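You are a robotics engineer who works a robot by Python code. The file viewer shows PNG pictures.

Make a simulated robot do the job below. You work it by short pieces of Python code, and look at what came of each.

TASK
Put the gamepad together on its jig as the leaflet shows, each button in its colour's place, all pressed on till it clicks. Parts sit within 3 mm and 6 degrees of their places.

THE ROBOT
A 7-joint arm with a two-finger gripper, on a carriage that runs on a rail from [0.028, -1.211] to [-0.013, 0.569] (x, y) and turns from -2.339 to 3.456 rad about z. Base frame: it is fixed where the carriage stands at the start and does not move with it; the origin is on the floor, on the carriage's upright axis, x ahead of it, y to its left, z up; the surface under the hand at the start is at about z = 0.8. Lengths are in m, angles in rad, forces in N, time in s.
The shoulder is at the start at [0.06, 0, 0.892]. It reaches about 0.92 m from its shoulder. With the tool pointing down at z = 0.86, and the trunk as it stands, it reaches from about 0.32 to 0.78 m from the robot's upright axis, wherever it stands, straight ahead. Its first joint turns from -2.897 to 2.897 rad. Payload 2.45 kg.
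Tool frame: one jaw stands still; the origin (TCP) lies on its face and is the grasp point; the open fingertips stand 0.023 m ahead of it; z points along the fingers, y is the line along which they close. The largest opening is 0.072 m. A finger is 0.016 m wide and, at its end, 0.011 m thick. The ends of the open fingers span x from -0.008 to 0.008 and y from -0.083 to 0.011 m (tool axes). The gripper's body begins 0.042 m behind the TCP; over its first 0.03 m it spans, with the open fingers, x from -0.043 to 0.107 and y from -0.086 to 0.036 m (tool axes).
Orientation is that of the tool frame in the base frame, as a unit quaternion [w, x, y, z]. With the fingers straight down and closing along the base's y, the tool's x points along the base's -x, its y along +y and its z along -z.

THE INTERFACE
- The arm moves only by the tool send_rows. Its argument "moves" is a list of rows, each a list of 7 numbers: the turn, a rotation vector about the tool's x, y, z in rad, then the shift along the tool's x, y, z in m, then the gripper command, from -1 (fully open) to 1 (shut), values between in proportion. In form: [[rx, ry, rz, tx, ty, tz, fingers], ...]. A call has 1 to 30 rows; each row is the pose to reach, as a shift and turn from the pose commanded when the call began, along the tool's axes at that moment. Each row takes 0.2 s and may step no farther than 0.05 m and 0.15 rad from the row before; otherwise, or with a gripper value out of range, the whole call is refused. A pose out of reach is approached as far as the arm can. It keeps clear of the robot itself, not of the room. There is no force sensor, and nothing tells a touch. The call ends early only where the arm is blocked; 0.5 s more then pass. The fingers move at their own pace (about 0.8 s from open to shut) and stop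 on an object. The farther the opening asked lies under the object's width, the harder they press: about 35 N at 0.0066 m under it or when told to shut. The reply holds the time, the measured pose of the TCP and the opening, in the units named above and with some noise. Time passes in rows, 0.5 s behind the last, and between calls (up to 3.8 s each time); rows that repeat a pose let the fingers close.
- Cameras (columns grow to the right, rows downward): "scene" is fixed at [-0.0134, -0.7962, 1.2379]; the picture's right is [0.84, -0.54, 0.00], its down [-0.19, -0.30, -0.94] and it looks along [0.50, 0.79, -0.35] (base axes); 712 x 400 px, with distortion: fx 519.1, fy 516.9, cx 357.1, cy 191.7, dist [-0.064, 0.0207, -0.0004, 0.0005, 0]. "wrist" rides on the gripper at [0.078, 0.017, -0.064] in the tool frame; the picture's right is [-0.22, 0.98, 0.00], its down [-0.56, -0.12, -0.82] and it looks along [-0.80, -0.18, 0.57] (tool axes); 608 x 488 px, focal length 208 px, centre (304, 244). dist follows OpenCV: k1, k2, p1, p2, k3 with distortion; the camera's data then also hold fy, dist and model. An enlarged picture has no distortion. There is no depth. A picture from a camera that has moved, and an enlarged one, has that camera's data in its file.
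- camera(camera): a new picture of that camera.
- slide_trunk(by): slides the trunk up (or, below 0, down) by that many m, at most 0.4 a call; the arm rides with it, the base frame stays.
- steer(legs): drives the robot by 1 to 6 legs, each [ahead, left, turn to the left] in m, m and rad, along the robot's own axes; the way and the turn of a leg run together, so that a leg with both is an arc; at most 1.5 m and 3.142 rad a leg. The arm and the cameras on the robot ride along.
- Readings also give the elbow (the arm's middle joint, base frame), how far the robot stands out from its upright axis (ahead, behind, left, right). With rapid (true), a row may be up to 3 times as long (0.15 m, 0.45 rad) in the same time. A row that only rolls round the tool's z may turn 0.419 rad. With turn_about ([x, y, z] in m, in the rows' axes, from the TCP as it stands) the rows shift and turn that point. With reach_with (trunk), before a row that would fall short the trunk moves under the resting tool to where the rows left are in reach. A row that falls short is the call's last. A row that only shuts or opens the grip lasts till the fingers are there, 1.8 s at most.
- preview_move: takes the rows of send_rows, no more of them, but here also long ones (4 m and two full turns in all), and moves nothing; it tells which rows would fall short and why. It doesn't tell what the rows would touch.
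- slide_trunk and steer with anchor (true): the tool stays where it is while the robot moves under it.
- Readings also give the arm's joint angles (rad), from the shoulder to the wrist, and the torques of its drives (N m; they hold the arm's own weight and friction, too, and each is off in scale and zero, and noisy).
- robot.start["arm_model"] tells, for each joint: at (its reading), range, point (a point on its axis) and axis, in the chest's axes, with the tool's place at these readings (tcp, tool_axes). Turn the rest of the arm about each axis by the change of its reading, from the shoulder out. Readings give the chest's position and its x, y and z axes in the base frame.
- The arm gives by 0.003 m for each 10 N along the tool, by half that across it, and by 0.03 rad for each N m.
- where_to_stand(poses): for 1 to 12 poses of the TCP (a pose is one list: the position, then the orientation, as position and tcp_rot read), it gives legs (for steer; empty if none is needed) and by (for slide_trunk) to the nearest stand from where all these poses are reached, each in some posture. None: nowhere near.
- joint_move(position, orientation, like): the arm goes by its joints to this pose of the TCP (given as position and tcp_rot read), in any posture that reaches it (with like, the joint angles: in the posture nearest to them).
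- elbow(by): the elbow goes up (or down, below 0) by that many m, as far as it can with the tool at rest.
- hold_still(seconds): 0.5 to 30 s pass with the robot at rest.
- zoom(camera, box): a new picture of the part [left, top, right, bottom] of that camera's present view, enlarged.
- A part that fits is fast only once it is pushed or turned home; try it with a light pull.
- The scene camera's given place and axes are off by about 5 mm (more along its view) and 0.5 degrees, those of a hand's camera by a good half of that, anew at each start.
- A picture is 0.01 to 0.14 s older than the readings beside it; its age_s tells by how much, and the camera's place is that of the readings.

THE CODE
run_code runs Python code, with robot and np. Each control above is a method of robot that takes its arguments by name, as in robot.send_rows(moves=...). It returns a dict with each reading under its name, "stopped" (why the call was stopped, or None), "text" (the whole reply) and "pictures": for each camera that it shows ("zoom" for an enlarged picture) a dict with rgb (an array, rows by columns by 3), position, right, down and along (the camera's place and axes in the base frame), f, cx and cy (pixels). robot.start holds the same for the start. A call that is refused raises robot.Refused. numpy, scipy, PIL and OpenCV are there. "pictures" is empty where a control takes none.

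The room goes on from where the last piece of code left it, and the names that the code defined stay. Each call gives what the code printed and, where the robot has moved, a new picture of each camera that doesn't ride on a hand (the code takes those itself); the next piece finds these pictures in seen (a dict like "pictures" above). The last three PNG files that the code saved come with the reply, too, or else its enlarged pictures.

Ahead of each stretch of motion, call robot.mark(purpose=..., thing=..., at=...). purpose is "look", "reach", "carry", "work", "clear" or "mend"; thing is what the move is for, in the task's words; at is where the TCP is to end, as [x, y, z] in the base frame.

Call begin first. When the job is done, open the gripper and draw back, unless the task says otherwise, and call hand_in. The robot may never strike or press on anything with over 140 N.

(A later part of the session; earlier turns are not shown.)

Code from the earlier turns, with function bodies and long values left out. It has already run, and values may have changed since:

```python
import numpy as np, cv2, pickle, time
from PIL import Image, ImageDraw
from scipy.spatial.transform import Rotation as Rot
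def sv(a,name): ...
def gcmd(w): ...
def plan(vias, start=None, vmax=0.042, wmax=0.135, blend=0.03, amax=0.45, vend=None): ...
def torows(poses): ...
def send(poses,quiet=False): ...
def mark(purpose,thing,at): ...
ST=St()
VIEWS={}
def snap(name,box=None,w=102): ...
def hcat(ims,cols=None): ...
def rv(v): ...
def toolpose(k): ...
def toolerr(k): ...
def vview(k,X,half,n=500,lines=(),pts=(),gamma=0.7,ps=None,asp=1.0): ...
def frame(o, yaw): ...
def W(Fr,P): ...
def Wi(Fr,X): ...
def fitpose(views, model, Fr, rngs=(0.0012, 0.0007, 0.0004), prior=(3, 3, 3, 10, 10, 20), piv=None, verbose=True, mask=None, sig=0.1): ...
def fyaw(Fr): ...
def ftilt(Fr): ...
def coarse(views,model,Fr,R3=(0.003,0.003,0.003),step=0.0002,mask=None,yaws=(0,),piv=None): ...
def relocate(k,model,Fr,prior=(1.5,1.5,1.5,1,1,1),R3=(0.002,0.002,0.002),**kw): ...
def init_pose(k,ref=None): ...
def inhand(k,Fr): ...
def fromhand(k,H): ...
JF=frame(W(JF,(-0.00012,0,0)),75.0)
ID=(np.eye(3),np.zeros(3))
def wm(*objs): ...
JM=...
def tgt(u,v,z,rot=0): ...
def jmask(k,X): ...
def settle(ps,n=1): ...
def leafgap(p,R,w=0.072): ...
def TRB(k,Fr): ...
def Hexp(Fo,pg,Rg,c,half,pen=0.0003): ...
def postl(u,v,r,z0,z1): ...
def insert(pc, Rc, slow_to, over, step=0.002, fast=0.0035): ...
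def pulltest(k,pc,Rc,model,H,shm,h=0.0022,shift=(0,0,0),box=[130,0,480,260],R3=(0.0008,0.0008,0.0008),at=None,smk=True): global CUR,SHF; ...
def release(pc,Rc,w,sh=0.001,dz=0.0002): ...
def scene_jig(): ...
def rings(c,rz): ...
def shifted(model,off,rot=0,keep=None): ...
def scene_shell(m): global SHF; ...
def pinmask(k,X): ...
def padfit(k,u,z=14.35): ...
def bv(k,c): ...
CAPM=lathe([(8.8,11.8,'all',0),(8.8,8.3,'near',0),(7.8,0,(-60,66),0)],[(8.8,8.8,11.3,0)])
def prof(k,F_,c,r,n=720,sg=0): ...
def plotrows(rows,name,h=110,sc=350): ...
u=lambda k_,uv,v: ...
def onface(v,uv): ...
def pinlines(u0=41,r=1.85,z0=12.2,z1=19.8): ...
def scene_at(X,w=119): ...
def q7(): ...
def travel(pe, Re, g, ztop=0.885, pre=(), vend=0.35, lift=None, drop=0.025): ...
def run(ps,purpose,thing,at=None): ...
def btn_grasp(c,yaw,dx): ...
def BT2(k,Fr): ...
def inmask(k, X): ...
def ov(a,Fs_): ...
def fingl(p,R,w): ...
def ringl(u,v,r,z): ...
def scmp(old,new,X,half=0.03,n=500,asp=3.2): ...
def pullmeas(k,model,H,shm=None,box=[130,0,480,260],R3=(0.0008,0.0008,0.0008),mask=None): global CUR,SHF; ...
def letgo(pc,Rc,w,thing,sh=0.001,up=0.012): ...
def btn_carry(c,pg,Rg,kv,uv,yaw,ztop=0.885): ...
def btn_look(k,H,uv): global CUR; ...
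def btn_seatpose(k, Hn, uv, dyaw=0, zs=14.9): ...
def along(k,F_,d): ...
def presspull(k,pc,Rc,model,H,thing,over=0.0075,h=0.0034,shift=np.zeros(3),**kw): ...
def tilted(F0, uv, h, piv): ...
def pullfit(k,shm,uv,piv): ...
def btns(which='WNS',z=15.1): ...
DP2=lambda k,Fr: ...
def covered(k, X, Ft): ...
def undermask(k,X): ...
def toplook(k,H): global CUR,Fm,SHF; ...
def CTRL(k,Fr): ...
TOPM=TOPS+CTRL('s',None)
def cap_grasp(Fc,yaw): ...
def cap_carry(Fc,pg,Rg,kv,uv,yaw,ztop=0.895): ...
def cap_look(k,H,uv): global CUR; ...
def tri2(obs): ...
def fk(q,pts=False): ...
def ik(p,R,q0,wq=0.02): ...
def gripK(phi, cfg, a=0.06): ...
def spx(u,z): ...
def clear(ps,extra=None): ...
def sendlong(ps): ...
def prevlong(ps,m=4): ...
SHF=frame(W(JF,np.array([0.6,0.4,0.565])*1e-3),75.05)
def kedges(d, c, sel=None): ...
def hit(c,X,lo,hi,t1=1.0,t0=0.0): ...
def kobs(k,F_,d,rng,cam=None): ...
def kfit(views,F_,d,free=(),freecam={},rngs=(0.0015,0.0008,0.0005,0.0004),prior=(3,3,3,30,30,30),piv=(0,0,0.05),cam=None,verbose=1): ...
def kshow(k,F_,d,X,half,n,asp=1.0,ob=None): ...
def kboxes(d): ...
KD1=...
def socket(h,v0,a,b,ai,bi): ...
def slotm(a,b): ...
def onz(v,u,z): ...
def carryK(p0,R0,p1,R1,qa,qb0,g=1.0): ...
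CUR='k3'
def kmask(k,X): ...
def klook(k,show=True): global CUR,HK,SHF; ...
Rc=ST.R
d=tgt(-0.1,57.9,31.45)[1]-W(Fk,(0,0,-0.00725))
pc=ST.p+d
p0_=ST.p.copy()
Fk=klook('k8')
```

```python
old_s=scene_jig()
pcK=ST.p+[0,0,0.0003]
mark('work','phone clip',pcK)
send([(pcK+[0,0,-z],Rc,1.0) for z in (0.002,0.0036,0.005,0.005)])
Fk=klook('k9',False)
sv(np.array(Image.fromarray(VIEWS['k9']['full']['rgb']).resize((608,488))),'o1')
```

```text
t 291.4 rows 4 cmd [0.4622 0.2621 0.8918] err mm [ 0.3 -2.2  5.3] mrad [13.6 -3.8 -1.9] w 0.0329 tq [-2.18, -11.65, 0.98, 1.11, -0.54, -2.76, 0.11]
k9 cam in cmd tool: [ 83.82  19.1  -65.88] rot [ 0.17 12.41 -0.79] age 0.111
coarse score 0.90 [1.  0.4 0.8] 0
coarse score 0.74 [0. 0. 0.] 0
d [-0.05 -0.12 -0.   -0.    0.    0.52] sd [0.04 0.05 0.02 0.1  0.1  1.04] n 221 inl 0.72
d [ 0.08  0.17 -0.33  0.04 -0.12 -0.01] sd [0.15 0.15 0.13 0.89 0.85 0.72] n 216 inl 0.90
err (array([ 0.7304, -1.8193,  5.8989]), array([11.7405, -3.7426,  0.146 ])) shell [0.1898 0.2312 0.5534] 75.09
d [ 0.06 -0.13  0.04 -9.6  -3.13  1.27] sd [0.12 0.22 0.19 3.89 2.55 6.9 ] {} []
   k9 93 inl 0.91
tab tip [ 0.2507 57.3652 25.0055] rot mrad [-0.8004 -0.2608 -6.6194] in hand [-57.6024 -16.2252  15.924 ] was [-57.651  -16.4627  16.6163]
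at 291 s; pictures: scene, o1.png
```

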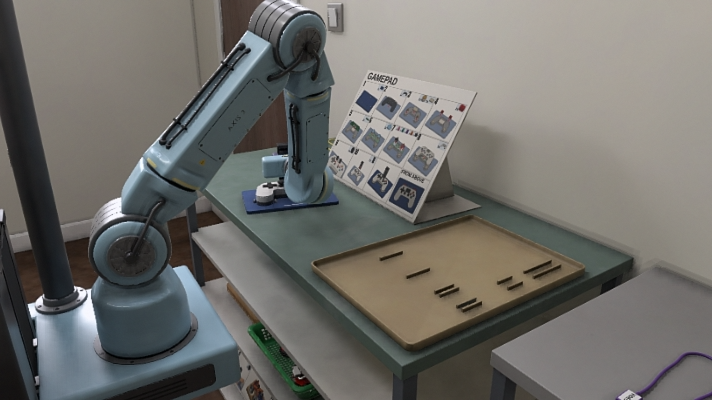

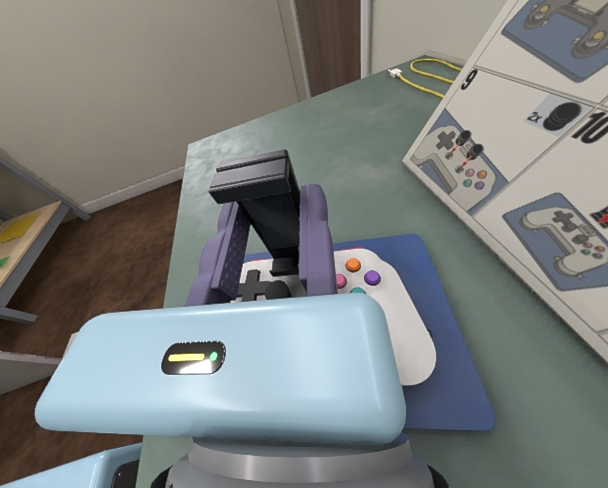

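```python
send([(pcK+[0,0,-z],Rc,1.0) for z in (0.0064,0.0076,0.0076)])
HK=inhand('k9',Fk); Fk=klook('k10',False)
p1=pcK+[0,0,0.0012]
send([(pcK+[0,0,z],Rc,1.0) for z in (-0.004,0.0,0.0026,0.0046,0.0046)])
def kpull(k):
    global CUR
    snap(k,[180,110,490,440]); CUR=k; init_pose(k)
    relocate(k,wm((JM,JF)),ID,mask=lambda k,X:jmask(k,X)&kmask(k,X),R3=(0.002,0.002,0.002),prior=(1,1,1,1,1,1),verbose=0)
    scene_jig()
    Fs=fitpose([k,'s'],TOPM,coarse([k,'s'],TOPM,SHF,(0.001,0.001,0.003),mask=kmask),rngs=(0.001,0.0006,0.0004),prior=(2,2,2,20,20,10),piv=(0,.04,.02),mask=kmask,verbose=1)
    Fk,_,_=kfit([k],fromhand(k,HK),KD1,rngs=(0.001,0.0005,0.0004),prior=(.5,.5,.5,15,15,15),piv=(0,0,0.058))
    print('shell',Wi(JF,W(Fs,(0,0.058,0)))*1e3,ftilt(Fs),'tab tip',Wi(Fs,W(Fk,(0,0,-0.00725)))*1e3,'rot',Rot.from_matrix(Fs[0].T@Fk[0]).as_rotvec()*1e3)
    return Fk,Fs
Fk,Fs=kpull('k11')
sv(scmp(old_s,VIEWS['s']['tiles'],tgt(-45,20,15)[1],0.035,600,asp=2),'o1')
```

```text
t 292.1 rows 3 cmd [0.4622 0.2621 0.8892] err mm [ 0.5 -2.9  8.6] mrad [20.1 -0.6 -1.7] w 0.0329 tq [-1.11, -7.85, -1.55, 2.05, -0.22, -4.36, -0.26]
k10 cam in cmd tool: [ 84.22  19.45 -66.41] rot [-0.71 20.38  3.86] age 0.111
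coarse score 0.91 [ 0.8  0.2 -0.2] 0
coarse score 0.73 [0.  0.2 0. ] 0
d [-0.   -0.1  -0.   -0.    0.   -0.83] sd [0.05 0.05 0.02 0.1  0.1  1.07] n 221 inl 0.70
d [ 0.09  0.17 -0.32 -0.   -0.01  0.01] sd [0.15 0.15 0.13 0.89 0.84 0.71] n 223 inl 0.84
err (array([ 0.8539, -1.6145,  8.1786]), array([20.6478, -1.4744, -0.5269])) shell [0.1537 0.3307 0.5513] 75.04
d [ 0.02 -0.09  0.11 -8.36 -2.85  1.38] sd [0.13 0.23 0.18 3.99 2.74 6.83] {} []
   k10 95 inl 0.83
tab tip [ 0.2329 57.3893 25.0037] rot mrad [-1.16    1.4247 -5.0438] in hand [-57.4823 -16.0391  15.3525] was [-57.6024 -16.2252  15.924 ]
t 293.2 rows 5 cmd [0.4622 0.2621 0.9014] err mm [ 0.1 -1.2  0.1] mrad [ 0.   0.  -1.9] w 0.0329 tq [-0.06, -20.37, 3.44, -2.86, 0.29, 1.62, 0.13]
k11 cam in cmd tool: [ 78.82  17.77 -64.37] rot [ 0.63 -0.01 -2.67] age 0.112
coarse score 0.91 [-0.2 -0.8  1.4] 0
coarse score 0.36 [0.6 0.4 2.2] 0
d [-0.57 -0.43  0.92 -3.56 -5.2   6.  ] sd [0.05 0.08 0.09 2.05 1.81 1.49] n 371 inl 0.58
d [ -0.01  -0.02   0.06 -12.26  -4.77   0.62] sd [0.13 0.23 0.18 3.99 2.63 8.02] {} []
   k11 97 inl 0.82
shell [ 0.1379 58.2258  3.6111] [-4.1  4.8] tab tip [ 0.3153 57.5713 24.6867] rot [-21.8499  -1.7394 -10.8629]
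at 293 s; pictures: scene, o1.png
```

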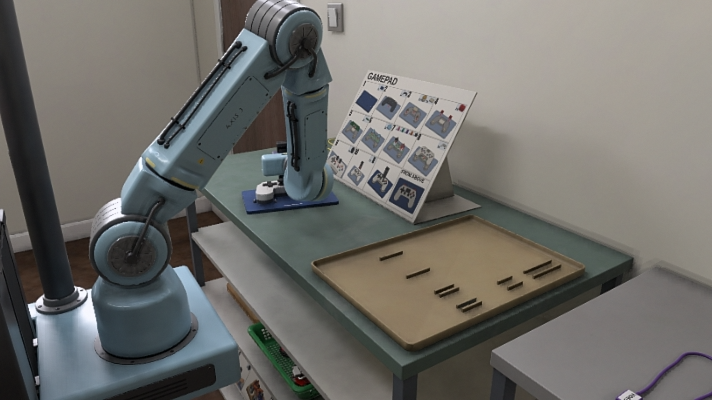

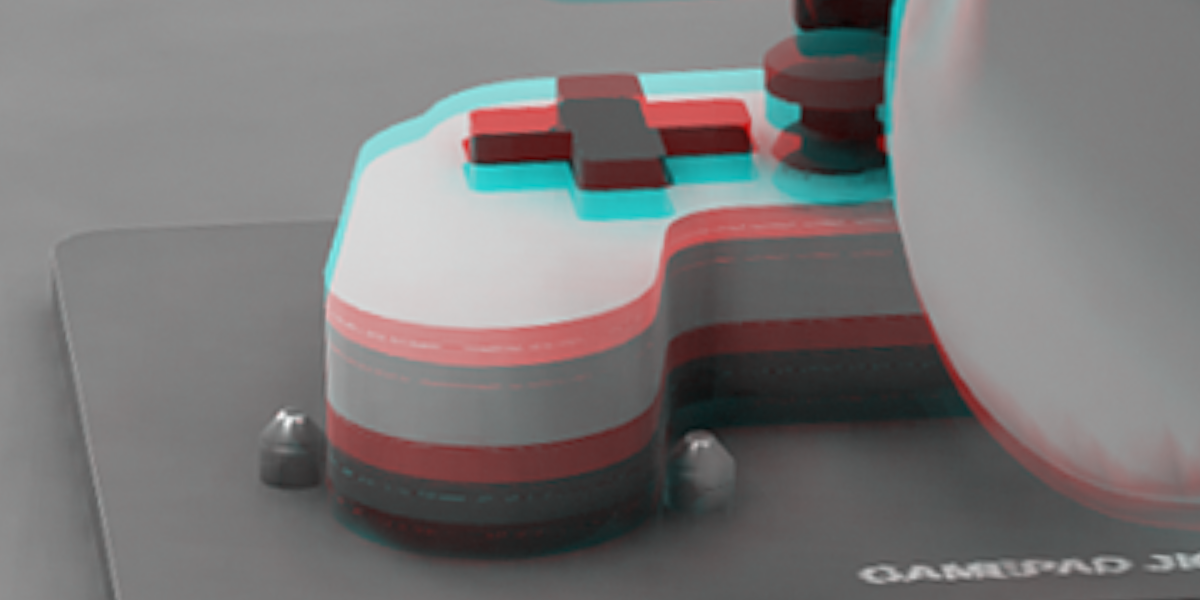

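```python
Fs2=(Fk[0],W(Fk,(0,-0.0576,-0.0320)))
Fs2=fitpose(['k11','s'],TOPM,coarse(['k11','s'],TOPM,Fs2,(0.001,0.001,0.001),mask=kmask),rngs=(0.001,0.0006,0.0004),prior=(2,2,2,20,20,10),piv=(0,.04,.02),mask=kmask,verbose=1)
print('shell',Wi(JF,W(Fs2,(0,0.058,0)))*1e3,Wi(JF,Fs2[1])*1e3,ftilt(Fs2),fyaw(Fs2),'tab tip',Wi(Fs2,W(Fk,(0,0,-0.00725)))*1e3,'rot',Rot.from_matrix(Fs2[0].T@Fk[0]).as_rotvec()*1e3)
print(toolerr('k11'),inhand('k11',Fk)[1]*1e3)
```

```text
coarse score 0.73 [-0.2  0.4  0. ] 0
d [-0.04 -0.41  0.25  1.36  1.6   6.18] sd [0.04 0.09 0.09 1.19 1.48 1.27] n 412 inl 0.75
shell [ 0.1149 57.682   3.8176] [ 0.2279 -0.3011  5.2121] [ 1.  24.6] 75.11172111249348 tab tip [ 0.3434 57.6157 24.4792] rot [-1.3583 -1.6003 -6.1777]
(array([ 0.7994,  0.1394, -0.8095]), array([-0.6672, -2.4855,  0.3959])) [-57.5229 -15.9669  15.194 ]
at 293 s; pictures: none, as the robot has not moved
```

```python
Fd=frame(W(JF,np.array([0.1,0.1,0.56])*1e-3),75.05)
D=Fd[0]@Fs2[0].T; pt_,Rt_=toolpose('k11'); pn=Fd[1]+D@(pt_-Fs2[1])
pdn=ST.p+(pn-pt_)+[0,0,-0.0012]; Rdn=D@ST.R; print((pdn-ST.p)*1e3)
ps=[(0.5*(ST.p+pdn),rv(0.5*Rot.from_matrix(D).as_rotvec())@ST.R,1.0)]+release(pdn,Rdn,0.042,sh=0.0015,dz=0)
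s0=ps[-1]; zt=Rdn[:,2]*[1,1,0]
pend=s0[0]-zt*0.085+[0,0,0.17]
ps3=settle(plan([(s0[0]-zt*0.05+[0,0,0.004],Rdn,gcmd(0.042),0.4),(pend,Rdn,-1.0)],start=s0,blend=0.012))
q=np.array(ST.last['joint angles'])
for p,R,g in ps3: q,e=ik(p,R,q)
print(np.round(q,2),e,clear(ps3))
r=robot.preview_move(moves=torows(ps+ps3)); print(r['text'])
if 'every row' in r['text']:
    mark('clear','phone clip',pend); send(ps); send(ps3)
    VIEWS['s']['tiles']=[scene_at(tgt(0,30,20)[1]),scene_at(tgt(0,58,90)[1])]
    sv(vview('s',tgt(0,35,55)[1],0.075,1000,asp=1.5)[0],'o1')
    V=snap('z1',[100,100,500,440]); Image.fromarray(V['full']['rgb']).resize((1216,976),Image.LANCZOS).save('o2.png')
```

```text
[-0.0705 -1.784  -4.9259]
[0.4  0.17 0.44 2.3  1.3  1.6  0.18] 4.747598141754759e-09 (np.float64(0.128), np.float64(0.8519))
every row is in reach
t 294.6 rows 5 cmd [0.4636 0.2599 0.8964] err mm [-0.2 -1.2 -0.1] mrad [-0.5 -0.1  1.2] w 0.0417 tq [0.01, -21.04, 3.13, -2.48, -0.07, 1.13, 0.18]
t 296.8 rows 10 cmd [0.4416 0.1778 1.0664] err mm [ 1.1 -0.9 -0.5] mrad [-2.5  0.2 -0.8] w 0.0716 tq [-0.23, -12.39, 0.95, -5.19, 0.9, 1.43, 0.16]
z1 cam in cmd tool: [ 77.62  19.14 -64.07] rot [ 0.22 -2.64 -2.29] age 0.115
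at 297 s; pictures: scene, o1.png, o2.png
```

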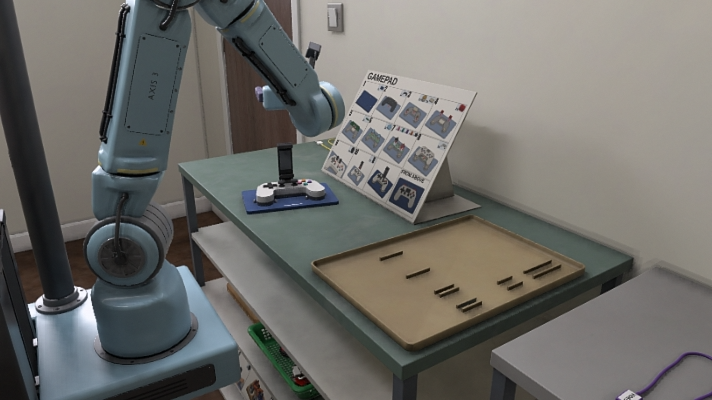

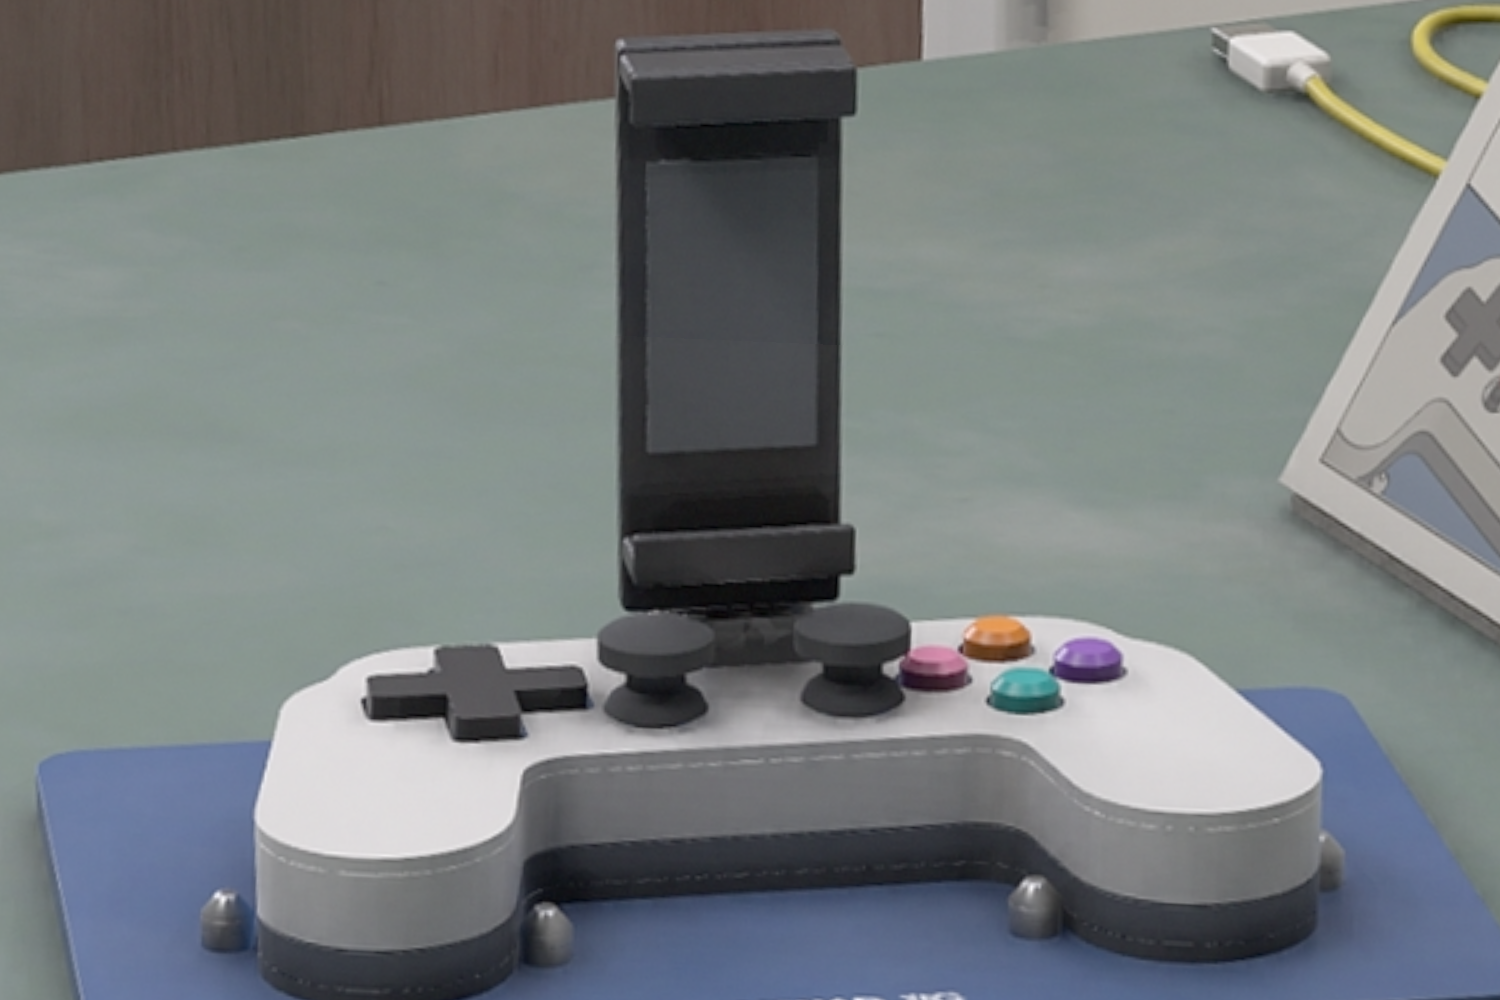

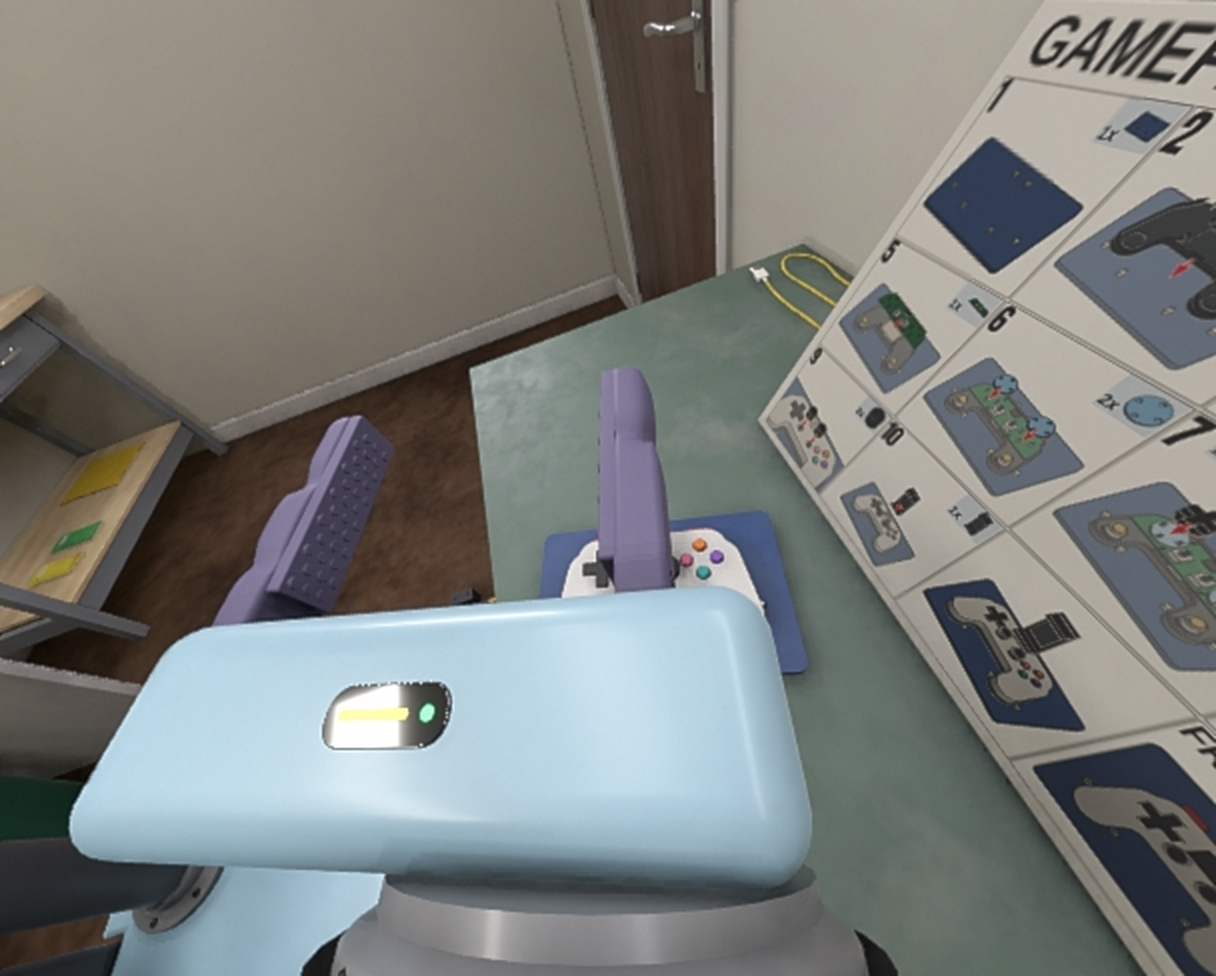

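```python
CUR='z1'; init_pose('z1')
F0=frame(W(JF,np.array([0.1,0.1,0.56])*1e-3),75.05)
relocate('z1',wm((JM,JF)),ID,mask=jmask,R3=(0.002,0.002,0.002),prior=(1,1,1,1,1,1),verbose=0)
Ff=fitpose(['s','z1'],TOPM,coarse(['s'],TOPM,F0,(0.0014,0.0014,0)),rngs=(0.0008,0.0005,0.0004),prior=(2,2,2,20,20,10),piv=(0,.03,.02))
print('gamepad in jig',Wi(JF,Ff[1])*1e3,'yaw %.2f'%(fyaw(Ff)-fyaw(JF)),'tilt',ftilt(Ff)); SHF=Ff
for u in(-15,15):
    F_=fitpose(['s'],CAPM,tgt(u,32.9,23.5),rngs=(0.0006,0.0004),prior=(1,.05,1,.1,.1,.1),verbose=0); print('cap',Wi(SHF,F_[1])*1e3)
Fk,_,_=kfit(['s'],tgt(0,57.9,31.4),KD1,rngs=(0.0015,0.0008,0.0005),prior=(1,.1,2,3,20,3),piv=(0,0,0))
print('clip shoulder',Wi(SHF,Fk[1])*1e3,Rot.from_matrix(SHF[0].T@Fk[0]).as_rotvec()*1e3)
sv(hcat([kshow('s',Fk,KD1,tgt(0,55,70)[1],0.06,900),vview('s',tgt(0,55,32)[1],0.025,900,gamma=0.5)[0]]),'o1')
a=robot.start['pictures']['scene']['rgb'].astype(float).mean(-1); b=robot.camera(camera='scene')['pictures']['scene']['rgb'].astype(float).mean(-1)
sv(np.array(Image.fromarray(np.stack([a,b,b],-1).astype(np.uint8)).resize((1780,1000),Image.LANCZOS)),'o2')
```

```text
coarse score 0.85 [ 1.6 -1.2  0. ] 0
coarse score 0.88 [ 0.4 -1.2  0. ] 0
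d [-0.11  0.01  0.01  0.05 -1.    1.08] sd [0.03 0.06 0.04 0.81 0.63 1.12] n 698 inl 0.86
gamepad in jig [ 0.4449 -1.0873  0.5724] yaw 0.11 tilt [-1.   0.2]
cap [-15.0723  32.9001  23.6465]
cap [14.8438 32.9001 23.6622]
d [-0.08 -0.    0.15 -0.46  0.63 -0.08] sd [0.1  0.1  0.1  2.85 2.   2.9 ] {} []
   s 168 inl 0.52
clip shoulder [-0.0803 57.8962 31.553 ] [-0.4609  0.634  -0.0815]
at 297 s; pictures: o1.png, o2.png
```

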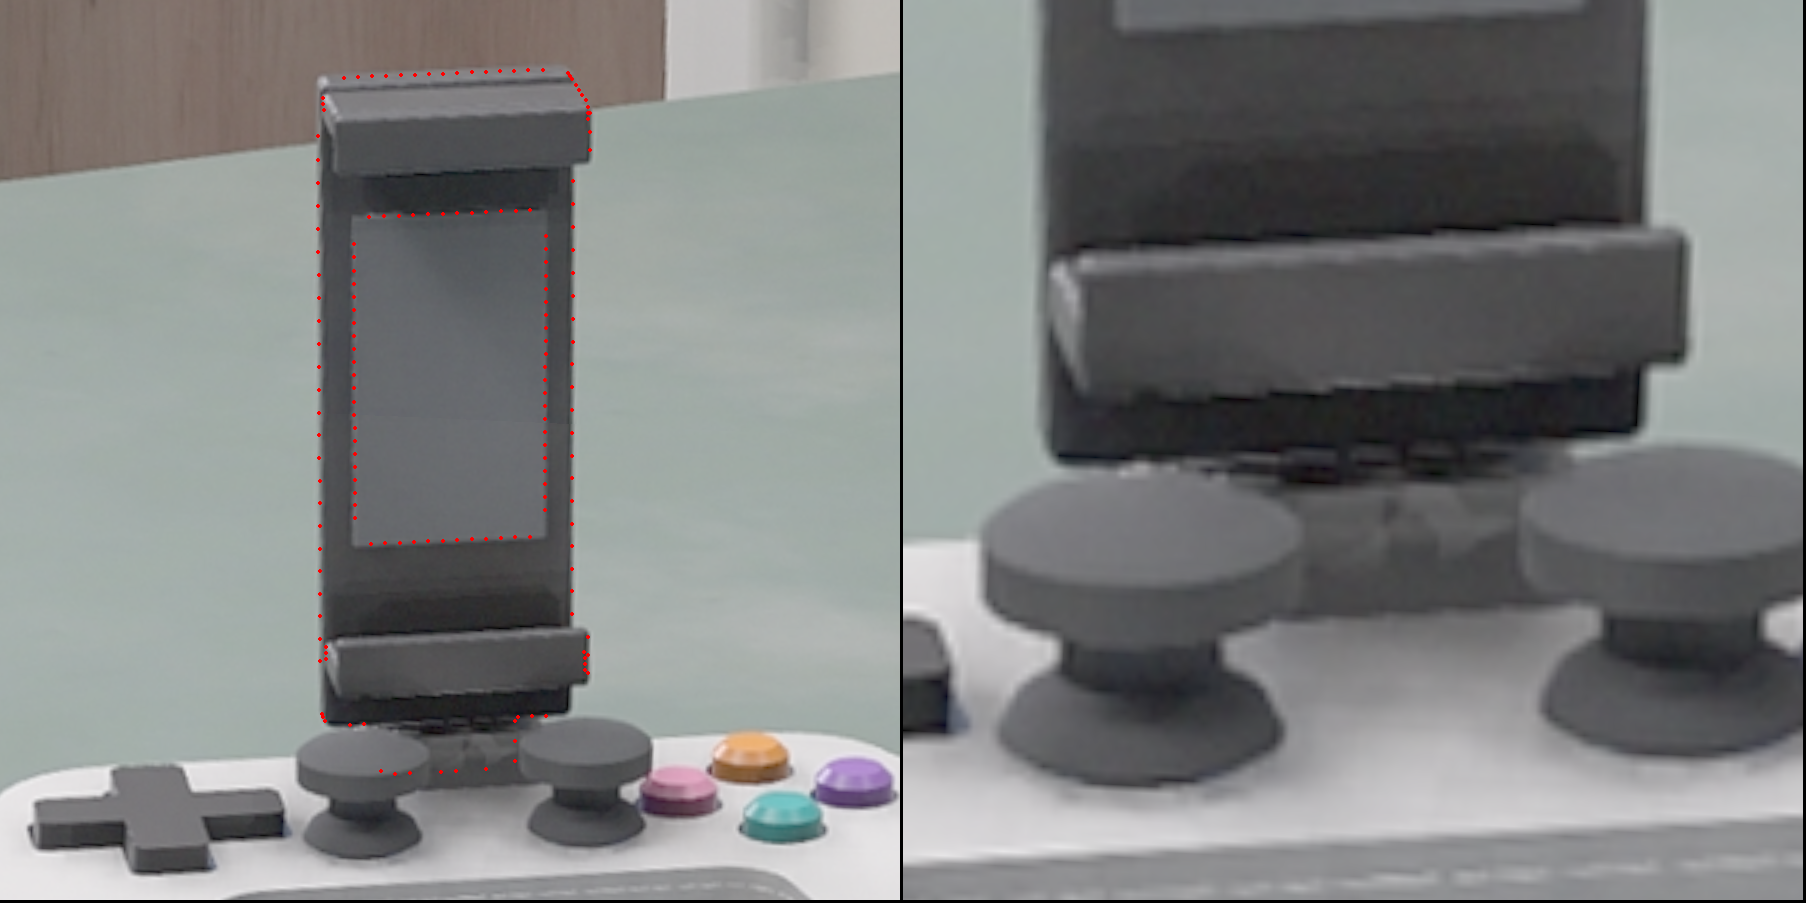

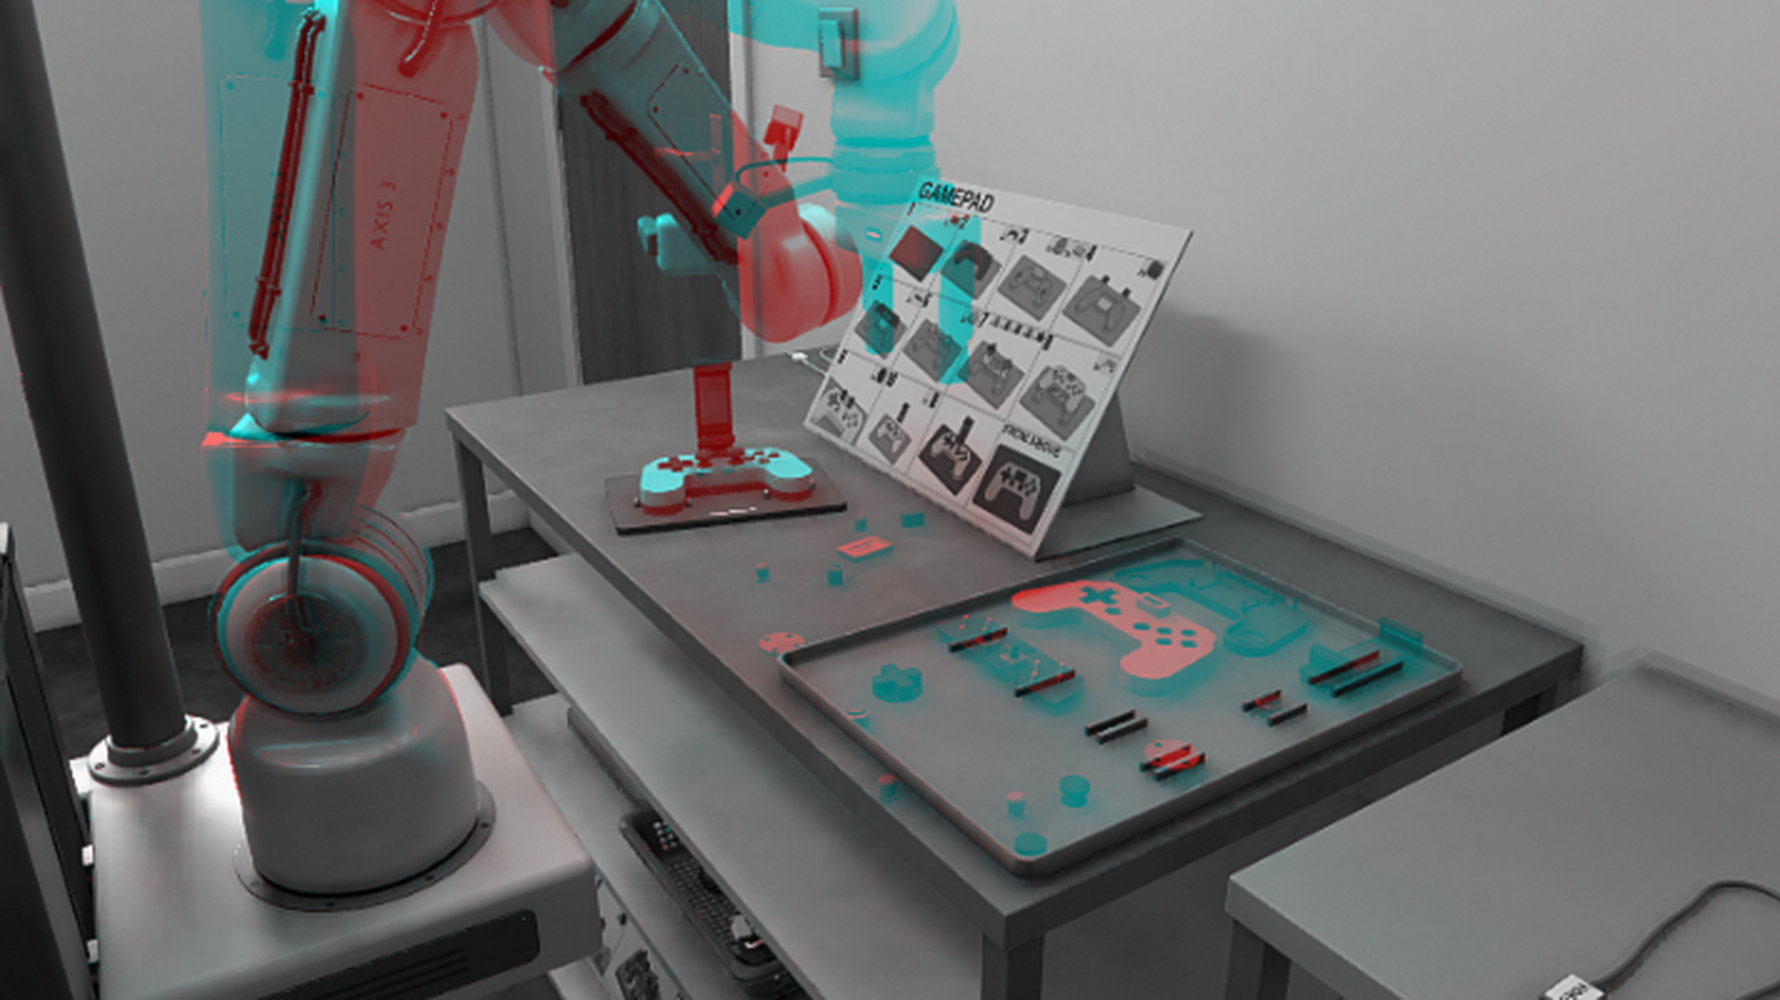

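Request:
hand_in()

```text
Handed in.
```

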